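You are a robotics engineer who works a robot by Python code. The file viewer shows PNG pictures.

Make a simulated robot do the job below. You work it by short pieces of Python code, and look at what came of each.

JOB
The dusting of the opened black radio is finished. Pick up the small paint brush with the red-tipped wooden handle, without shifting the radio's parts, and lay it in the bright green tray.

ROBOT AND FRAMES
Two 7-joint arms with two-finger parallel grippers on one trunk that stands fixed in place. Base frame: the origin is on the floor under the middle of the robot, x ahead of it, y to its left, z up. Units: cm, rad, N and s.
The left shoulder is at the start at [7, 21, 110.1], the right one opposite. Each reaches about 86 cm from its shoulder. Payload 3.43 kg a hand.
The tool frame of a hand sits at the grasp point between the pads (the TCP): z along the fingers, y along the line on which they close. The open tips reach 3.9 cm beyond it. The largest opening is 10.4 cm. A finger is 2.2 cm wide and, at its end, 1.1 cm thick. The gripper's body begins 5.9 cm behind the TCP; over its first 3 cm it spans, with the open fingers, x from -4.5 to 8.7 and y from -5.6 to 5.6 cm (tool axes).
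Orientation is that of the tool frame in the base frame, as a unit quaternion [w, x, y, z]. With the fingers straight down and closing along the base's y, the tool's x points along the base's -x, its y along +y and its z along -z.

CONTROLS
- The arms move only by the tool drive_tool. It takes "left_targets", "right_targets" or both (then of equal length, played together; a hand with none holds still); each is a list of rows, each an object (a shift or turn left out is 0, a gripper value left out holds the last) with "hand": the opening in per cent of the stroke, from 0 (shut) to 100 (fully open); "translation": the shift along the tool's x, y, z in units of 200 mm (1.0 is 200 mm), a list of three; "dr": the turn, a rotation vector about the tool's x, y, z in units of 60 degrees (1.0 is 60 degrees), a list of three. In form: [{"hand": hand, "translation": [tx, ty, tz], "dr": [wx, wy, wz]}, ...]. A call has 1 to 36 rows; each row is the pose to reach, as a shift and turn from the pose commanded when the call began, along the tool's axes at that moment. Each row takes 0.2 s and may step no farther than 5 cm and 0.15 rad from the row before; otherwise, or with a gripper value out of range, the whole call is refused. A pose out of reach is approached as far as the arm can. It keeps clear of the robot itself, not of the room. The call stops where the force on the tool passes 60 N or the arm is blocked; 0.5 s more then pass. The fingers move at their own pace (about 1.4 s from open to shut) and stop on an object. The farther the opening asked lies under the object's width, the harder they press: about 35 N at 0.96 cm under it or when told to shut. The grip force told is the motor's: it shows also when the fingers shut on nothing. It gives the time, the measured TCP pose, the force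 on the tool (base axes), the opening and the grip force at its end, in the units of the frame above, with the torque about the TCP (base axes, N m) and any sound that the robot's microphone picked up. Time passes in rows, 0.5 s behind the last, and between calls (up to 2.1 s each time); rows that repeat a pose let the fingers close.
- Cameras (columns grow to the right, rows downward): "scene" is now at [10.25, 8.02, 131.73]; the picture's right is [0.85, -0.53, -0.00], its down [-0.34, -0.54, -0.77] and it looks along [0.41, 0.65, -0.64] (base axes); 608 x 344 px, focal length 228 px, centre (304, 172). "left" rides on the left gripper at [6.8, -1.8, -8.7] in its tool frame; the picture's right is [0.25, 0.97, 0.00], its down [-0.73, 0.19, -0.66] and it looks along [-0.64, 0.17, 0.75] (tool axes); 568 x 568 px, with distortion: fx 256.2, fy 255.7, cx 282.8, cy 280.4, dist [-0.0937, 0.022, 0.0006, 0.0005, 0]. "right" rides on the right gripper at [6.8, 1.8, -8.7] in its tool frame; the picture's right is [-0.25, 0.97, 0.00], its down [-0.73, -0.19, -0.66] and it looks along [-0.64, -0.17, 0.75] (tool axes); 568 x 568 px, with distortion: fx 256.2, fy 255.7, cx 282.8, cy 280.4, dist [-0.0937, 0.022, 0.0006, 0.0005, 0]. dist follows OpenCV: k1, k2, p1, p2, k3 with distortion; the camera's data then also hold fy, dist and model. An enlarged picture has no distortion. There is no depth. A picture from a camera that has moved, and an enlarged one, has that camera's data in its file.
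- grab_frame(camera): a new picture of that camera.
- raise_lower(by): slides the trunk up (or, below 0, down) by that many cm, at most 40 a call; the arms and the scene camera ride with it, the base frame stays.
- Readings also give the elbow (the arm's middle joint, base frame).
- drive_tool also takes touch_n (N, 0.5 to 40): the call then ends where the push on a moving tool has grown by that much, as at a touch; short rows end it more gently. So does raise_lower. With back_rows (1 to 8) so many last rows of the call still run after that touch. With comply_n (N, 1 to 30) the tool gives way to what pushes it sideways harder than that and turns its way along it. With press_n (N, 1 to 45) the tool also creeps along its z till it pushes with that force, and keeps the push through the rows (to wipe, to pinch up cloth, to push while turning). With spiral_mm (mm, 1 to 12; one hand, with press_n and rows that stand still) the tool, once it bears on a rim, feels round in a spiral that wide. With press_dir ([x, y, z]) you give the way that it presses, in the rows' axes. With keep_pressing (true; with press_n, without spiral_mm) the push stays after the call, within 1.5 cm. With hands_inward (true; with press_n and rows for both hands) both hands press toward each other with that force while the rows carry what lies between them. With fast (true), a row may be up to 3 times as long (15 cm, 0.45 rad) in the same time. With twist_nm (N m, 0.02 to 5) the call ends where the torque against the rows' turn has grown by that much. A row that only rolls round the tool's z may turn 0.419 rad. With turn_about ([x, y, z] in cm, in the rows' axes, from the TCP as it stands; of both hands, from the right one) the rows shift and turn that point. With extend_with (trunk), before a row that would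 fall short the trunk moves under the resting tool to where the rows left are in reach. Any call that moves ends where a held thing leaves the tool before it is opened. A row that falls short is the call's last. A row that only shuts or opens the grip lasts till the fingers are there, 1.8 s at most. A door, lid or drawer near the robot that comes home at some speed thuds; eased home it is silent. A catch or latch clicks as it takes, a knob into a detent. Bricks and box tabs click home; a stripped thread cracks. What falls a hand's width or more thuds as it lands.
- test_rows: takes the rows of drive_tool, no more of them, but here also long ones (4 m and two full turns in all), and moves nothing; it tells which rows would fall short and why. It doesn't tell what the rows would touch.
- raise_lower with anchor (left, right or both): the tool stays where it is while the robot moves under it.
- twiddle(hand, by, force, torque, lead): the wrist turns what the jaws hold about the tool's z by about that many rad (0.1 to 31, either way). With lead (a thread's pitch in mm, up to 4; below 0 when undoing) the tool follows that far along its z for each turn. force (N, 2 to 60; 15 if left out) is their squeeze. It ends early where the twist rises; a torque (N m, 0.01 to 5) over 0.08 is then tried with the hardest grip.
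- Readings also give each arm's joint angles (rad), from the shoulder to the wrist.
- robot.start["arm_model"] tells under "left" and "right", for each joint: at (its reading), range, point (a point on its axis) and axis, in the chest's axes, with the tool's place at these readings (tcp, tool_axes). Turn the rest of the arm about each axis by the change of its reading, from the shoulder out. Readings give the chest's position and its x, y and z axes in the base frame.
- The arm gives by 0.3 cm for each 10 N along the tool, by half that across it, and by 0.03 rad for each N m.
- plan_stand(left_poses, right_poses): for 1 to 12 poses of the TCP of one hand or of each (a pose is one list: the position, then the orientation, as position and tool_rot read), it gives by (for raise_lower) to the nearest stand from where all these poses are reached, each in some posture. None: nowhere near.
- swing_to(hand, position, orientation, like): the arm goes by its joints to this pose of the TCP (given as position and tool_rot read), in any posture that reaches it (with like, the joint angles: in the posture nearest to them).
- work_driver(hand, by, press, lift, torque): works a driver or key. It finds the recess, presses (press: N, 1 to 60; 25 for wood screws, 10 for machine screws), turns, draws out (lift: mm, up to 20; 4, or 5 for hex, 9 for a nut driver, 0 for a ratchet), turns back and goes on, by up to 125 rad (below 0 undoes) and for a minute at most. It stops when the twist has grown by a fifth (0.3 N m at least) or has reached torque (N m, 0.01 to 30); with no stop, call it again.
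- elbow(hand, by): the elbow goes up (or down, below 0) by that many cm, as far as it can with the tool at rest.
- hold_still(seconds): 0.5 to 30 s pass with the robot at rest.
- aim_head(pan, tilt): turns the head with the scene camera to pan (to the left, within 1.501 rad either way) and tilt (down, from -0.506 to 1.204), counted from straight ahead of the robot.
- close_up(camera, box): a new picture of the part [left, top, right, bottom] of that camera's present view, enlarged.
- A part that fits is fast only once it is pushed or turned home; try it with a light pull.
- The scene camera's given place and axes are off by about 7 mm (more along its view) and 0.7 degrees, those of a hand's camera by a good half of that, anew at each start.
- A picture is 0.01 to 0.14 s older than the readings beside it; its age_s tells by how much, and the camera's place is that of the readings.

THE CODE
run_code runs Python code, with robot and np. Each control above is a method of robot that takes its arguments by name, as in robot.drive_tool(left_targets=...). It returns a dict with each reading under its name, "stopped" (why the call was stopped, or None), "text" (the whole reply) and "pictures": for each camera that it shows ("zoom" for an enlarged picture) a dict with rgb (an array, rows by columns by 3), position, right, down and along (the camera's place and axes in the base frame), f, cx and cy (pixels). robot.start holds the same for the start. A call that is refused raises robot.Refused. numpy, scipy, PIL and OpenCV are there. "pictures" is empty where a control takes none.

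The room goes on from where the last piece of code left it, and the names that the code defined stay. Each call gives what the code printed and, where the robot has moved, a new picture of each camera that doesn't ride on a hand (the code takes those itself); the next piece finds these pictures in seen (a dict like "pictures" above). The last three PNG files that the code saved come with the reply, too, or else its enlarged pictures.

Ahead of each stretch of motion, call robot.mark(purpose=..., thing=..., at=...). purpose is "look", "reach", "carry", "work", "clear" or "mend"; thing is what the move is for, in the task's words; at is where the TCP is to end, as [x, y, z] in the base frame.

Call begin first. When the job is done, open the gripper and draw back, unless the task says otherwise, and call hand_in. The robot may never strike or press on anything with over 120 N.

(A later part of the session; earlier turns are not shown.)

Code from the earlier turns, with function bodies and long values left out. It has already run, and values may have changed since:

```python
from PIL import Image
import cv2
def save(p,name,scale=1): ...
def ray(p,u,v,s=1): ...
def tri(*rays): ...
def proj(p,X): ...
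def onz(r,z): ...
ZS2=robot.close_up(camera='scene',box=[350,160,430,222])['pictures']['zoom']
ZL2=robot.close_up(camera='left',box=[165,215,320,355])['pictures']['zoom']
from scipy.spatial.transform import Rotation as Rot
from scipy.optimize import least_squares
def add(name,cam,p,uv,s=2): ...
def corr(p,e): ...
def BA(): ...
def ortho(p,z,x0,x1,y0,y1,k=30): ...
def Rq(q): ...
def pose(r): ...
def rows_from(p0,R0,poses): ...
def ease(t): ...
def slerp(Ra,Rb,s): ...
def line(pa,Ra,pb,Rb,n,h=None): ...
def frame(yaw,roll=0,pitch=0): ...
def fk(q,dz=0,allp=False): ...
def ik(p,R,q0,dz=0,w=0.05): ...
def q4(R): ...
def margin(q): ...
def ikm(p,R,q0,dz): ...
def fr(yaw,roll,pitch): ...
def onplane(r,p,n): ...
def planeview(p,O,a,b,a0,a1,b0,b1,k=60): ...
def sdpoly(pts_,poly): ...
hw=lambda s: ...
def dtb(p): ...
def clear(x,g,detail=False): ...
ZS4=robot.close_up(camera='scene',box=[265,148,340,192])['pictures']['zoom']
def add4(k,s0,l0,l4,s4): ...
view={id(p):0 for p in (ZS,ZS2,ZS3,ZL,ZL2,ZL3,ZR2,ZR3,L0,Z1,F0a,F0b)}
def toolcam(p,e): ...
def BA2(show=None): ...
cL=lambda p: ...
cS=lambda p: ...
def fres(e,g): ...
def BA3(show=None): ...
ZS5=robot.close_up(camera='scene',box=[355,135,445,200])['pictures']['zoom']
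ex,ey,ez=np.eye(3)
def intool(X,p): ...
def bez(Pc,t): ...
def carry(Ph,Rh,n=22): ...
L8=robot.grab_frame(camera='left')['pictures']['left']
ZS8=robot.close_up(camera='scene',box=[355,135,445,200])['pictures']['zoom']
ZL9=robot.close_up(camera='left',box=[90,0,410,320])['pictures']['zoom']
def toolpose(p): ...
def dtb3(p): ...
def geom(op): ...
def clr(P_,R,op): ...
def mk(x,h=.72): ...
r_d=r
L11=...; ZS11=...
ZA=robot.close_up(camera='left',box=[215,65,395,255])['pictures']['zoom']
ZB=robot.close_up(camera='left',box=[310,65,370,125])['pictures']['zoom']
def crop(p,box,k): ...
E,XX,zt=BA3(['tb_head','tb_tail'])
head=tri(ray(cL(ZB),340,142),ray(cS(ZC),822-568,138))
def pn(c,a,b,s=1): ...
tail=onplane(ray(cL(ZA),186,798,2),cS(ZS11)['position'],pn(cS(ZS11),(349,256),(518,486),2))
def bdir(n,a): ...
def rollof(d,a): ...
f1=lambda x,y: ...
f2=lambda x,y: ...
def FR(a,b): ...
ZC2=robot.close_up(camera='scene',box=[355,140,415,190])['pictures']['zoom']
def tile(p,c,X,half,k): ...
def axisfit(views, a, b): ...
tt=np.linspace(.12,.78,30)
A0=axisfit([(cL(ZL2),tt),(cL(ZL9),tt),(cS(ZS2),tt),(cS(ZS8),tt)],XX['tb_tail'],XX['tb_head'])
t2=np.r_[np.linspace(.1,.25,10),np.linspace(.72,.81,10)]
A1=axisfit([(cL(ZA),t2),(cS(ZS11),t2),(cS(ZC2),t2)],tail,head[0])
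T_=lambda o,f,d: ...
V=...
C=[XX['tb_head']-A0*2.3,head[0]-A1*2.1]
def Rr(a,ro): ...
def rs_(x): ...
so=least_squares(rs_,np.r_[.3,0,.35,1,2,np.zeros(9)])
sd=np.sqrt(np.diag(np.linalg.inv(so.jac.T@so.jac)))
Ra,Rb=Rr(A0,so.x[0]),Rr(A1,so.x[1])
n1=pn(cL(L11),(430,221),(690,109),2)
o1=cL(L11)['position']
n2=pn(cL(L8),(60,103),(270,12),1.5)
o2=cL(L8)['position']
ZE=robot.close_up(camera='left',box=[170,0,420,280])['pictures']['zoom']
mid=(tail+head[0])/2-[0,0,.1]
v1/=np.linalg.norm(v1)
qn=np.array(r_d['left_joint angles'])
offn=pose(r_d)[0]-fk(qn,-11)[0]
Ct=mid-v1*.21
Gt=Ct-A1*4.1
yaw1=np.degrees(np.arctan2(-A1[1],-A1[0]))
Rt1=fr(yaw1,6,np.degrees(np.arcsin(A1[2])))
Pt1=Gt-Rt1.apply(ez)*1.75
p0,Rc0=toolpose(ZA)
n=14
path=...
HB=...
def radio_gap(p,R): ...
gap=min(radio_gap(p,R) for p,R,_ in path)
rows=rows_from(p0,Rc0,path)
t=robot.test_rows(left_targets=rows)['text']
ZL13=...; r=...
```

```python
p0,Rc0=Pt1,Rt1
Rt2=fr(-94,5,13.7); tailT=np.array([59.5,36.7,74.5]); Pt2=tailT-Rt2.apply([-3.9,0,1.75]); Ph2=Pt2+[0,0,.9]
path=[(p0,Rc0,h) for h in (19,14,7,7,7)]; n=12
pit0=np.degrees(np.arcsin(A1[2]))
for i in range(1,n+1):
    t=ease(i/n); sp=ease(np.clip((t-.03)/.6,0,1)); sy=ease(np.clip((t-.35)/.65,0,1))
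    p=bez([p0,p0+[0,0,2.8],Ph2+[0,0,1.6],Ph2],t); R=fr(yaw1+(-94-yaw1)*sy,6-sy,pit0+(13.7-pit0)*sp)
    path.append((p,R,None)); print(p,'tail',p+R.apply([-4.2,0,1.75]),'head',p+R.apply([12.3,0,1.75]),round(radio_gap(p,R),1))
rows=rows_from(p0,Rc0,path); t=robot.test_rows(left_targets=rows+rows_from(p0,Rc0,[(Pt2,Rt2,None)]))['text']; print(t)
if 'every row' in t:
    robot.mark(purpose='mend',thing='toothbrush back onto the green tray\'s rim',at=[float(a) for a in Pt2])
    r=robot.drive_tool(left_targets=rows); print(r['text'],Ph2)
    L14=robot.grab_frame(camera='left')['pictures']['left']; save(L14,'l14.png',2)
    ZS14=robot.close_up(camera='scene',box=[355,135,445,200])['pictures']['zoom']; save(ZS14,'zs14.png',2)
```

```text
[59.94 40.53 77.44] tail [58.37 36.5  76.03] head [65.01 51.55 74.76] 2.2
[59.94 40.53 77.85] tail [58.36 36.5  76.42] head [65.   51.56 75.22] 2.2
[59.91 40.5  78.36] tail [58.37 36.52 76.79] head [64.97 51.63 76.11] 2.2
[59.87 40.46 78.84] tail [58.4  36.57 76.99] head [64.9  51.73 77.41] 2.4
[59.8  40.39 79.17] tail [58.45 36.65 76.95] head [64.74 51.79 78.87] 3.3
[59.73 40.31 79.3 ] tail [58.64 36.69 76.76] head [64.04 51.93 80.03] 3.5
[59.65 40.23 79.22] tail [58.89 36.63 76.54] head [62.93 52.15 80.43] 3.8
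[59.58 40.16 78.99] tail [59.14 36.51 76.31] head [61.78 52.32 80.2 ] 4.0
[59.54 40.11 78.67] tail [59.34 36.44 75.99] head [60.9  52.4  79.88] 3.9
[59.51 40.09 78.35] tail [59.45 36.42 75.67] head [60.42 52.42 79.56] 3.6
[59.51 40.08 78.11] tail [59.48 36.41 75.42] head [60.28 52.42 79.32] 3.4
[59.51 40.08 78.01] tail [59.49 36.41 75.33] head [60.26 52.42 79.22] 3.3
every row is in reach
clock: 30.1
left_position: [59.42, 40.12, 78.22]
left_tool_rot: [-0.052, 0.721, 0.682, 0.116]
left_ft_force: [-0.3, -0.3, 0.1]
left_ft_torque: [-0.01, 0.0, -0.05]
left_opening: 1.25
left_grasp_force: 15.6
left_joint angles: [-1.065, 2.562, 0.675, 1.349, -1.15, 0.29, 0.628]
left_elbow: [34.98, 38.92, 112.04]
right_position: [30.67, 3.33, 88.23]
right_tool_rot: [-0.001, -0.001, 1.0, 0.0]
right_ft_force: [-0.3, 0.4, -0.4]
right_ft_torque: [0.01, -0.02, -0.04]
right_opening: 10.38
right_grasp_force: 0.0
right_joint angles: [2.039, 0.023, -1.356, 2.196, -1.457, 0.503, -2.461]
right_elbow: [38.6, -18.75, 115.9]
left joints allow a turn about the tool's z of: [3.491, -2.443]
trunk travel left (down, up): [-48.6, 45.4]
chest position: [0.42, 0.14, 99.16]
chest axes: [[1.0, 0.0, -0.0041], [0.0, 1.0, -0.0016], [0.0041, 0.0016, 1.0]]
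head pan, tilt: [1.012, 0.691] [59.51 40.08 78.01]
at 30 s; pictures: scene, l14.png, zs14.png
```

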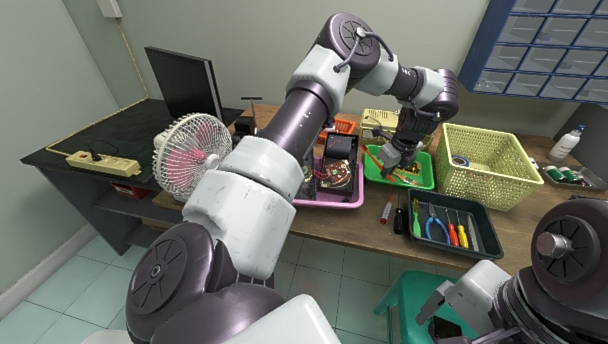

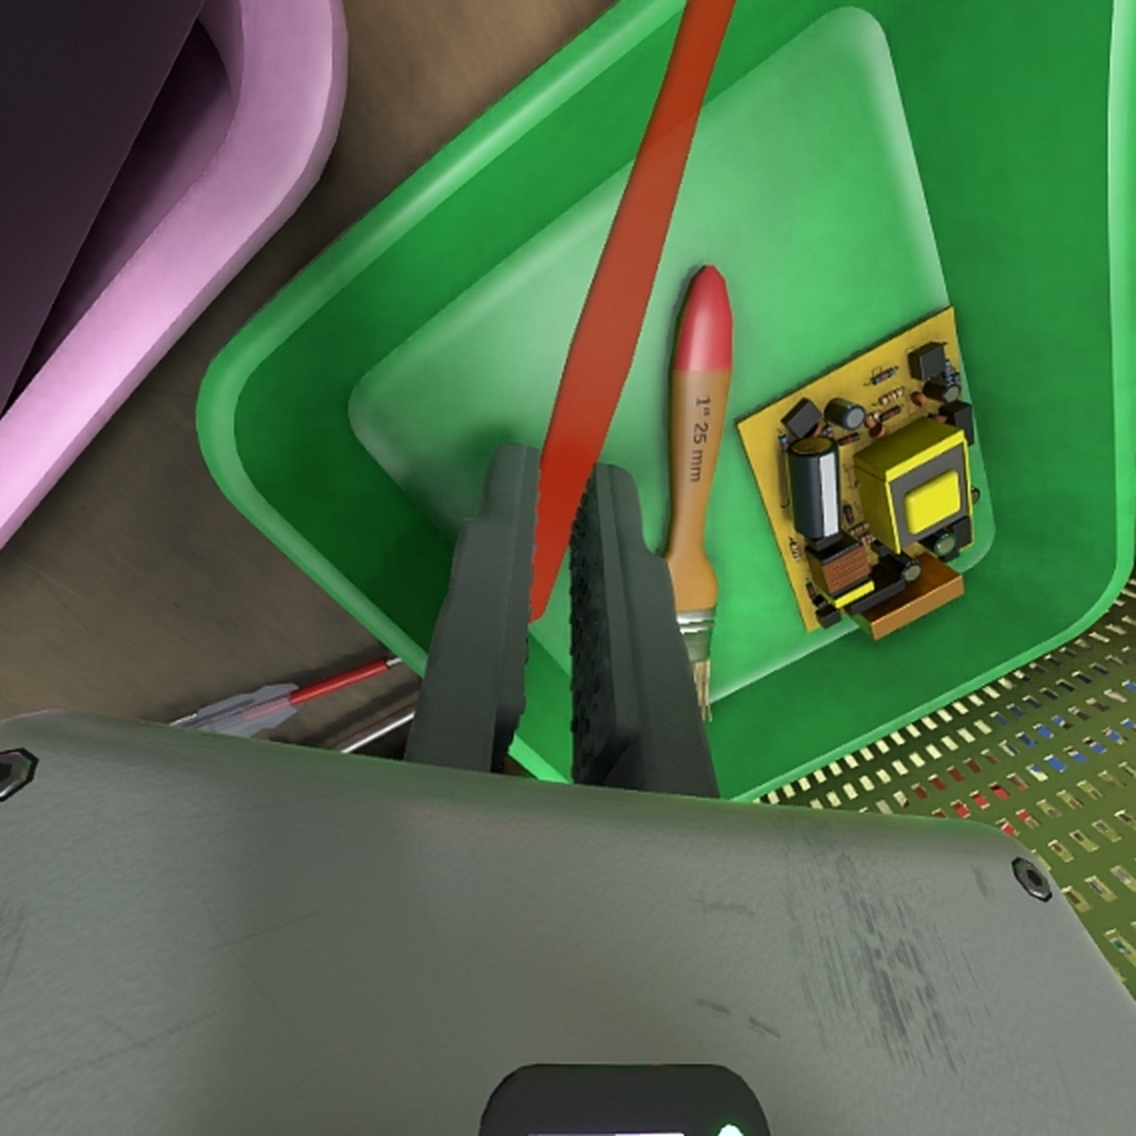

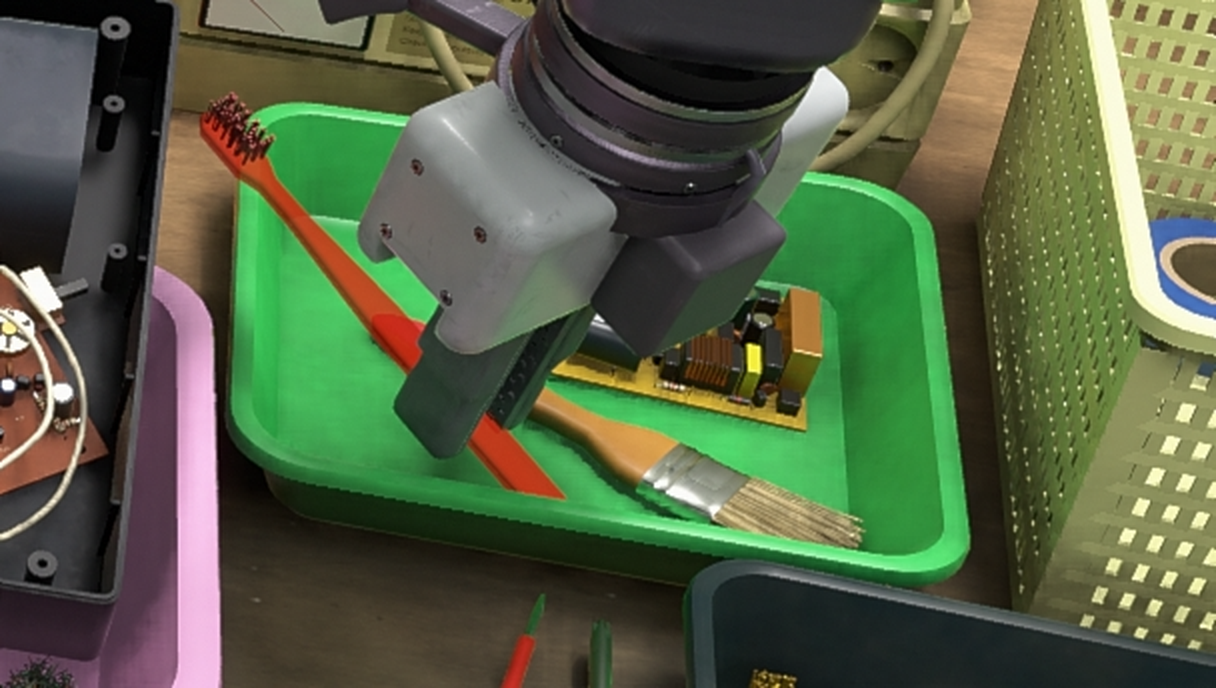

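```python
view[id(L14)]=6; view[id(ZS14)]=6; view[id(ZL13)]=5
add('n_pcb_nl','L',ZA,(552,608)); add('n_pcb_nl','L',L14,(738,424)); add('n_pcb_nl','L',ZL13,(784,591)); add('n_pcb_nl','S',ZS11,(507,359))
add('n_pcb_fl','L',ZA,(857,513)); add('n_pcb_fl','L',L14,(953,306)); add('n_pcb_fl','S',ZS11,(519,238))
add('n_pcb_nr','L',ZA,(599,954)); add('n_pcb_nr','L',L14,(808,632)); add('n_pcb_nr','L',ZL13,(1004,849)); add('n_pcb_nr','S',ZS11,(808,426)); add('n_pcb_nr','S',ZS14,(806,429))
add('n_txt5','L',ZA,(497,617)); add('n_txt5','L',L14,(699,441)); add('n_txt5','L',ZL13,(711,655))
add('postD','S',ZS14,(117,251)); add('postA','S',ZS14,(41,564)); add('tester_tip','S',ZS14,(543,594)); add('tester_red','L',L14,(386,663))
E,XX,zt=BA3(['n_pcb_nl','n_pcb_fl','n_pcb_nr','n_txt5'])
pt,Rt=toolpose(L14); print(pt,(Rt*Rq([0,0,1,0]).inv()).as_euler('ZXY',degrees=True))
hd=onplane(ray(cS(ZS14),205,114,2),pt,Rt.apply(ey)); print('head',hd,Rt.inv().apply(hd-pt))
for uv in ((270,187),(330,262),(533,491)):
    X=onplane(ray(cS(ZS14),*uv,2),pt,Rt.apply(ey)); print(X,Rt.inv().apply(X-pt))
# rim inner top edge
n2=pn(cL(L14),(300,306),(640,33),2); o2=cL(L14)['position']
for uv in ((251,260),(248,390)): print('inner rim',onplane(ray(cS(ZS14),*uv,2),o2,n2))
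n2=pn(cL(L14),(300,265),(600,15),2)
for uv in ((234,250),(231,390)): print('outer rim',onplane(ray(cS(ZS14),*uv,2),o2,n2))
ur=np.array([.707,.707,0]); vr=np.array([-.707,.707,0])
Image.fromarray(np.vstack([planeview(c,np.array([58,47.5,77.4]),ur,vr,-8,8,-2,2) for c in (cL(ZE),cL(ZL13),cS(ZS14))])).save('bv.png')
```

```text
sig [-0.51 -0.11 -0.82  0.26 -0.49 -1.52  0.58 -0.44  0.5   0.51  0.95 -0.37
 -0.39 -1.62 -0.25  1.46 -1.15  0.06] table 73.89217753074678 0.1089427950999776 finger [1.07 0.11 3.86 2.7 ] rms 0.47270240051086243
n_pcb_nl [64.54 42.75 74.43] [0.08 0.06 0.13]
n_pcb_fl [69.74 47.01 74.49] [0.12 0.07 0.16]
n_pcb_nr [70.08 35.95 74.27] [0.09 0.08 0.12]
n_txt5 [63.31 42.23 74.96] [0.08 0.07 0.16]
[59.44 40.06 77.98] [-93.77   4.52  13.73]
head [60.17 52.79 79.33] [12.71  0.    1.71]
[60.02 49.48 78.56] [ 9.3  -0.    1.67]
[59.89 46.49 77.62] [ 6.18 -0.    1.88]
[59.46 37.4  75.49] [-3.17  0.    1.8 ]
inner rim [58.34 48.17 77.21]
inner rim [53.28 43.02 77.81]
outer rim [58.28 48.86 77.17]
outer rim [52.96 43.35 77.72]
at 30 s; pictures: bv.png
```

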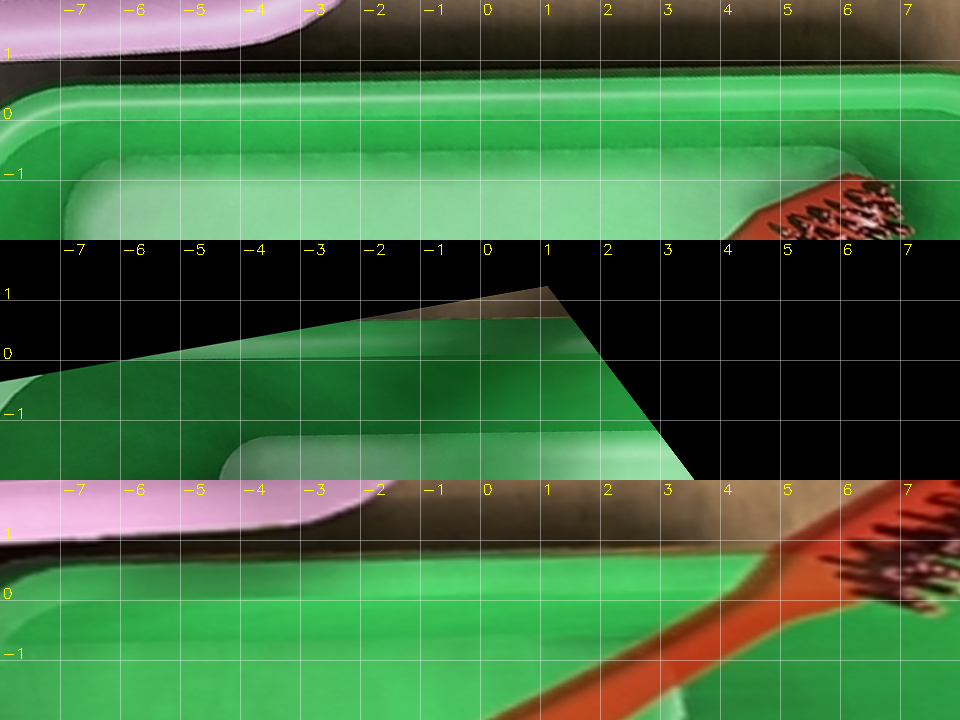

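```python
Pd=pt+[0,0,-.82]; zb=-Rt.apply(ez)
path=line(pt,Rt,Pd,Rt,4)+[(Pd,Rt,10),(Pd,Rt,15),(Pd+zb*.05,Rt,18),(Pd+zb*.15,Rt,22),(Pd+zb*.25,Rt,26)]
r=robot.drive_tool(left_targets=rows_from(pt,Rt,path)); print(r['text'])
L15=robot.grab_frame(camera='left')['pictures']['left']; save(L15,'l15.png',2)
ZS15=robot.close_up(camera='scene',box=[355,135,445,200])['pictures']['zoom']; save(ZS15,'zs15.png',2)
```

```text
clock: 32.2
left_position: [59.43, 40.15, 77.72]
left_tool_rot: [-0.051, 0.722, 0.681, 0.116]
left_ft_force: [0.4, 0.6, 0.1]
left_ft_torque: [-0.01, -0.02, -0.01]
left_opening: 2.61
left_grasp_force: 0.0
left_joint angles: [-1.073, 2.562, 0.674, 1.353, -1.141, 0.283, 0.634]
left_elbow: [35.37, 38.64, 111.8]
right_position: [30.67, 3.33, 88.23]
right_tool_rot: [-0.001, -0.001, 1.0, 0.0]
right_ft_force: [0.8, 0.1, 1.3]
right_ft_torque: [0.02, 0.04, 0.0]
right_opening: 10.38
right_grasp_force: 0.0
right_joint angles: [2.039, 0.023, -1.356, 2.196, -1.457, 0.503, -2.461]
right_elbow: [38.6, -18.75, 115.9]
left joints allow a turn about the tool's z of: [3.491, -2.443]
trunk travel left (down, up): [-48.6, 45.4]
chest position: [0.41, 0.14, 99.16]
chest axes: [[1.0, 0.0, -0.0041], [0.0, 1.0, -0.0015], [0.0041, 0.0015, 1.0]]
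head pan, tilt: [1.012, 0.691]
at 32 s; pictures: scene, l15.png, zs15.png
```

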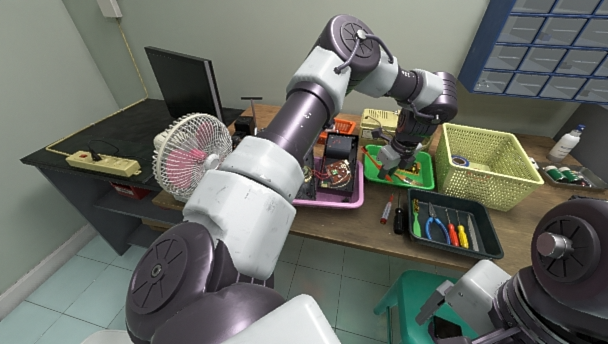

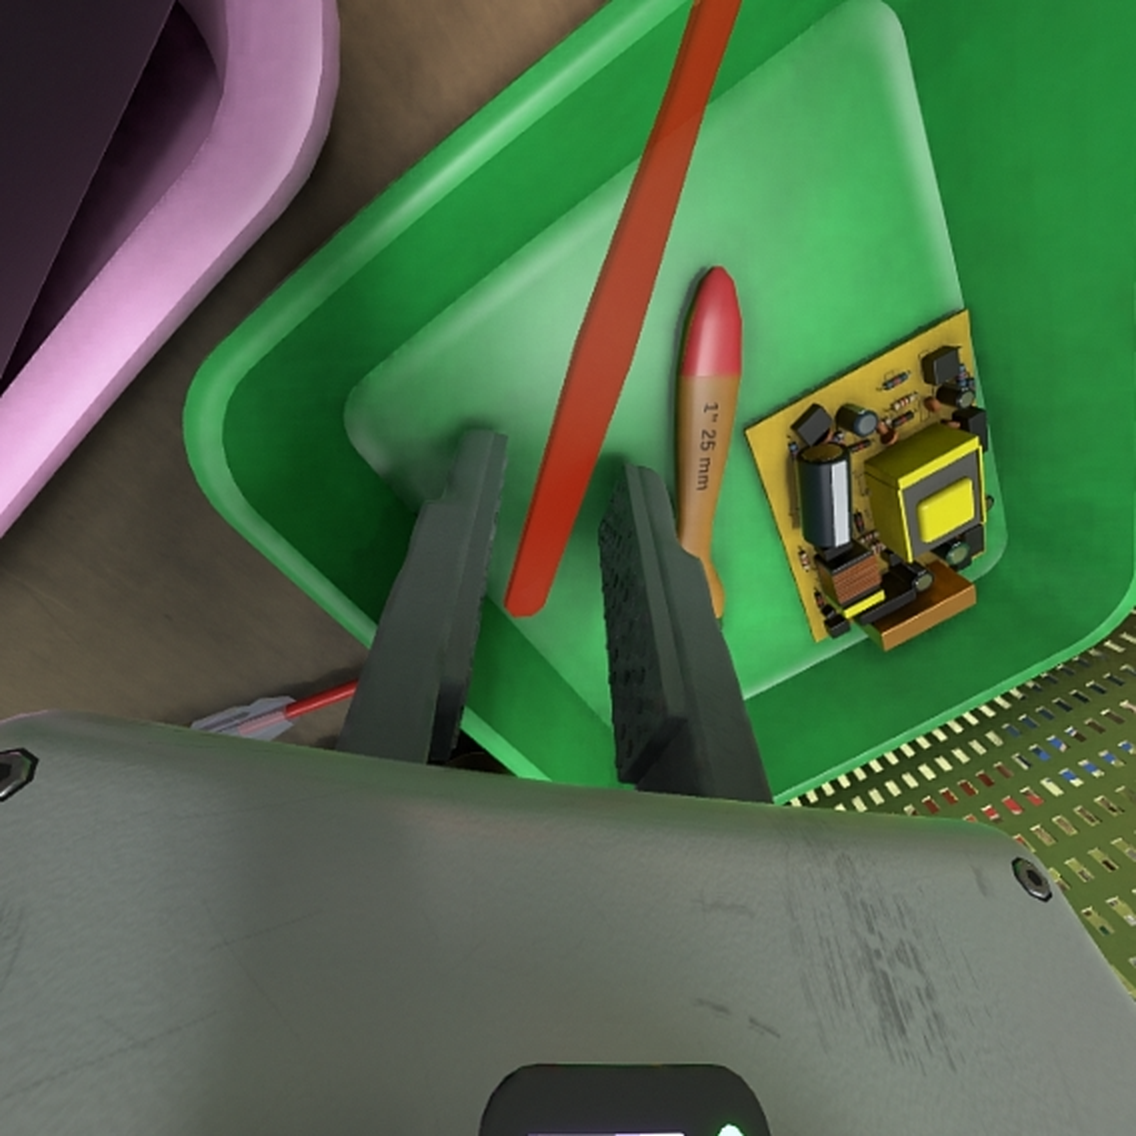

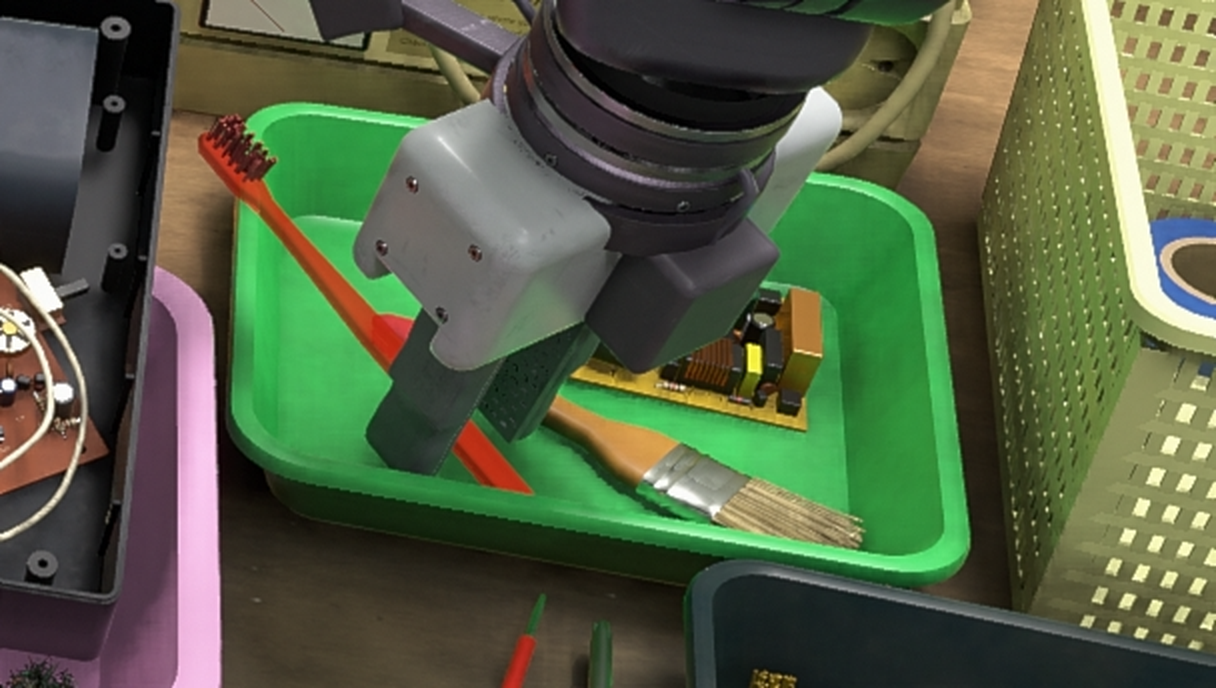

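```python
p0,Rc0=pose(r); Pe=np.array([55,41,95.]); Re=fr(-94,12,8); n=12; up=[]
for i in range(1,n+1):
    p=bez([p0,p0+zb*7,p0+[-2,-1,14],Pe],ease(i/n))
    up.append((p,slerp(Rc0,Re,ease(i/n)**1.5),float(np.interp(p[2]-p0[2],[5,17],[26,100]))))
rows=rows_from(p0,Rc0,up); t=robot.test_rows(left_targets=rows)['text']; print(t)
if 'every row' in t:
    robot.mark(purpose='clear',thing='bright green tray',at=[float(a) for a in Pe])
    r=robot.drive_tool(left_targets=rows); print(r['text'])
    ZS16=robot.close_up(camera='scene',box=[355,135,445,200])['pictures']['zoom']
    ZS17=robot.close_up(camera='scene',box=[265,148,340,192])['pictures']['zoom']
    Image.fromarray(np.vstack([np.hstack([ZS4['rgb'],ZS5['rgb']]),np.hstack([ZS17['rgb'],ZS16['rgb']])]).astype(np.uint8)).save('cmp.png')
    save(ZS16,'zs16.png',2)
    L16=robot.grab_frame(camera='left')['pictures']['left']; save(L16,'l16.png',2)
```

```text
every row is in reach
clock: 35.0
left_position: [55.04, 41.01, 94.86]
left_tool_rot: [0.027, 0.72, 0.682, 0.124]
left_ft_force: [1.0, 0.3, -0.5]
left_ft_torque: [-0.03, 0.02, 0.01]
left_opening: 10.39
left_grasp_force: 0.0
left_joint angles: [-0.621, 2.463, 0.635, 1.501, -1.276, 0.466, 0.559]
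left_elbow: [25.69, 41.98, 121.27]
right_position: [30.68, 3.34, 88.22]
right_tool_rot: [-0.001, 0.0, 1.0, 0.0]
right_ft_force: [0.0, 1.2, -0.9]
right_ft_torque: [0.02, 0.01, 0.0]
right_opening: 10.38
right_grasp_force: 0.1
right_joint angles: [2.039, 0.024, -1.356, 2.194, -1.457, 0.503, -2.464]
right_elbow: [38.42, -19.0, 116.03]
left joints allow a turn about the tool's z of: [3.665, -2.443]
trunk travel left (down, up): [-48.6, 45.4]
chest position: [0.38, 0.16, 99.13]
chest axes: [[1.0, 0.0, -0.0037], [0.0, 1.0, -0.0018], [0.0037, 0.0018, 1.0]]
head pan, tilt: [1.012, 0.691]
at 35 s; pictures: scene, cmp.png, zs16.png, l16.png
```

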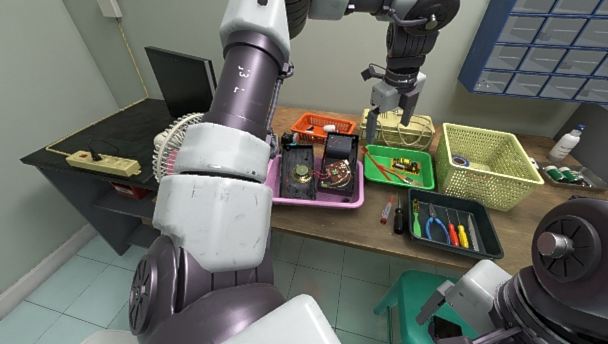

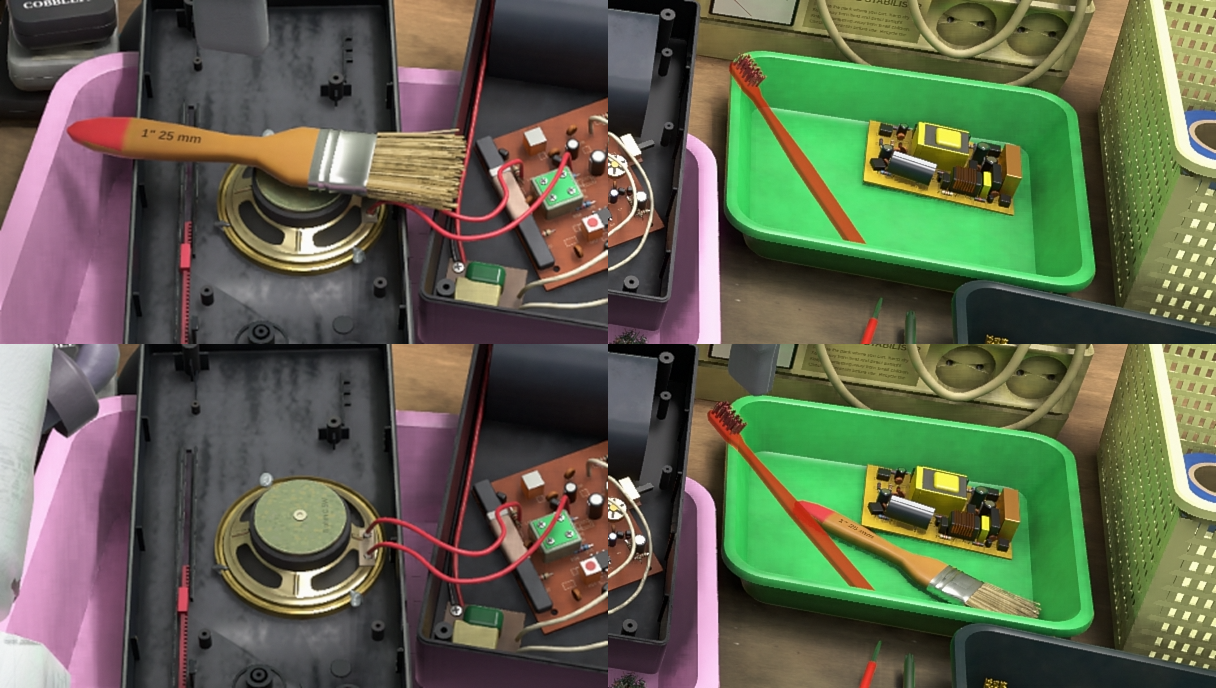

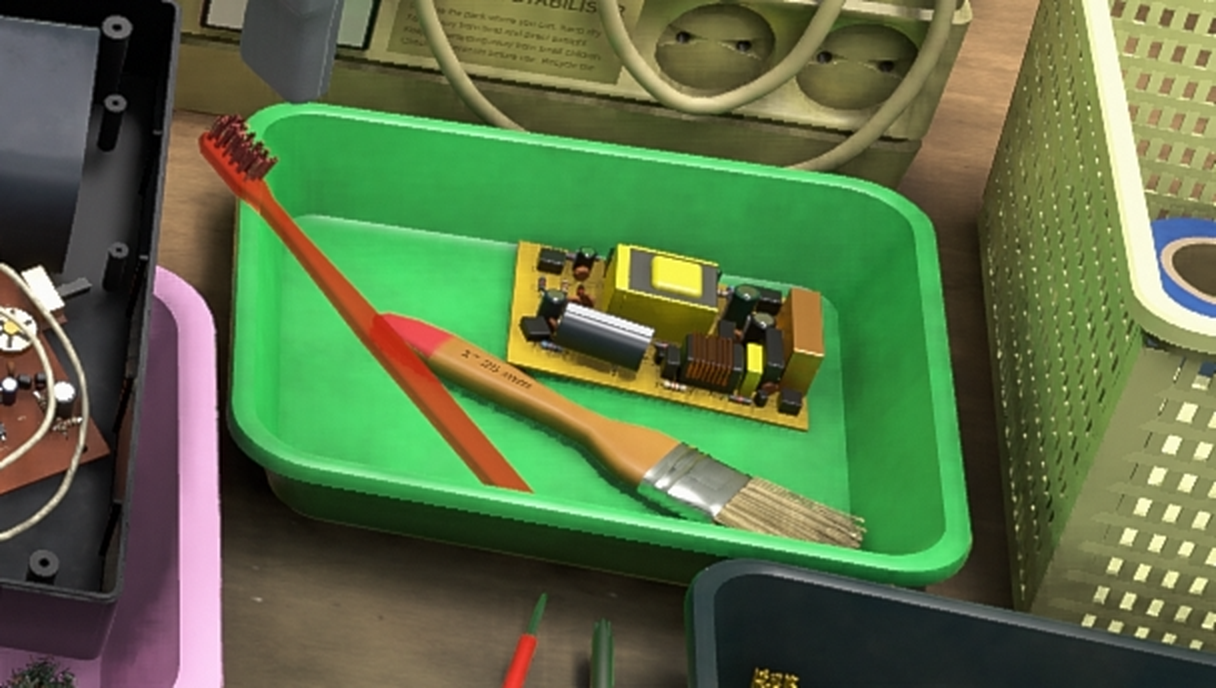

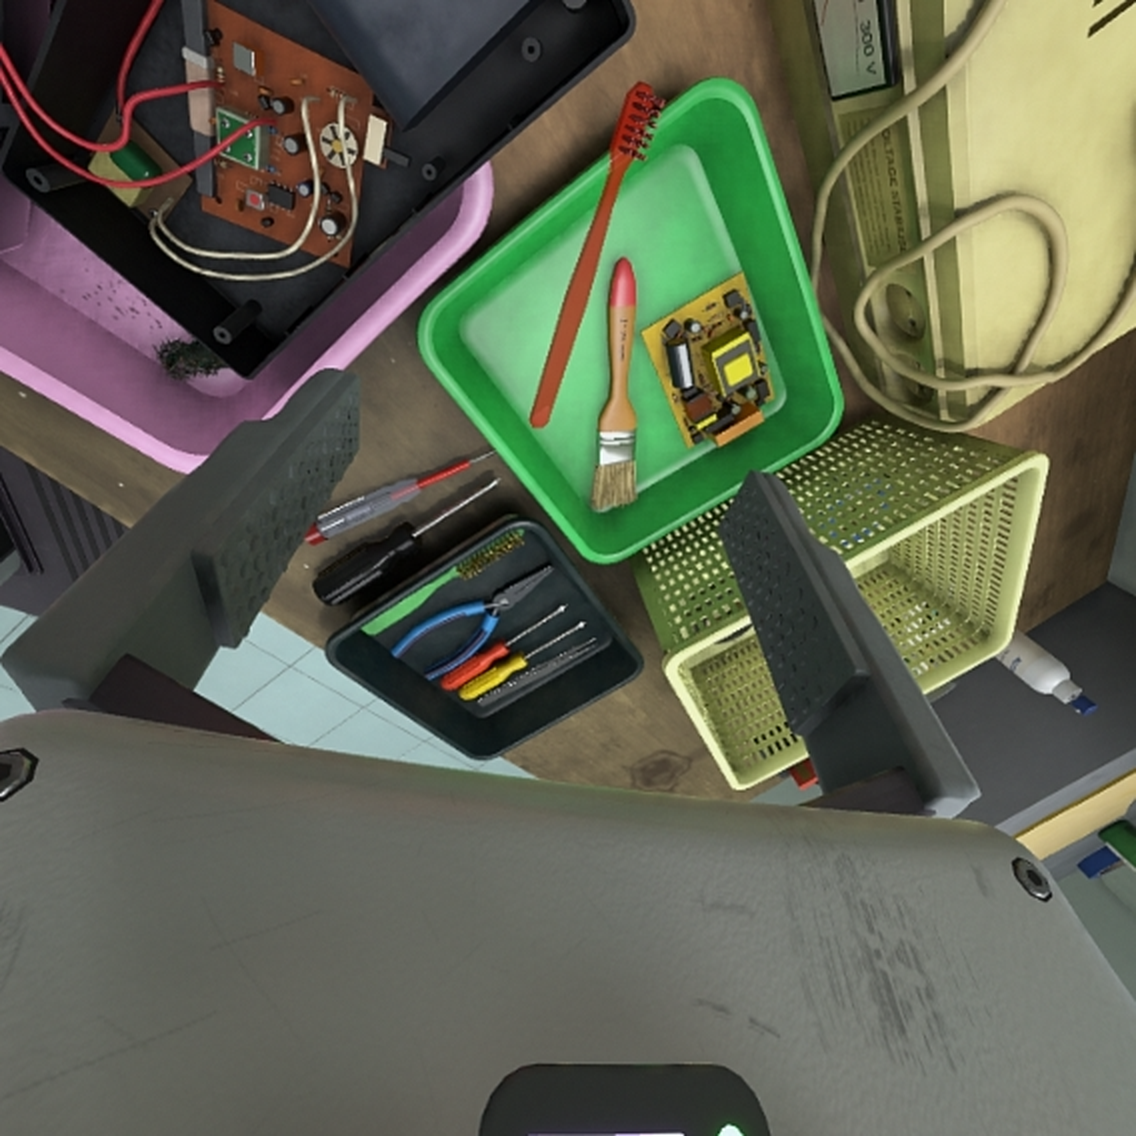

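Request:
hand_in()

```text
Handed in.
```

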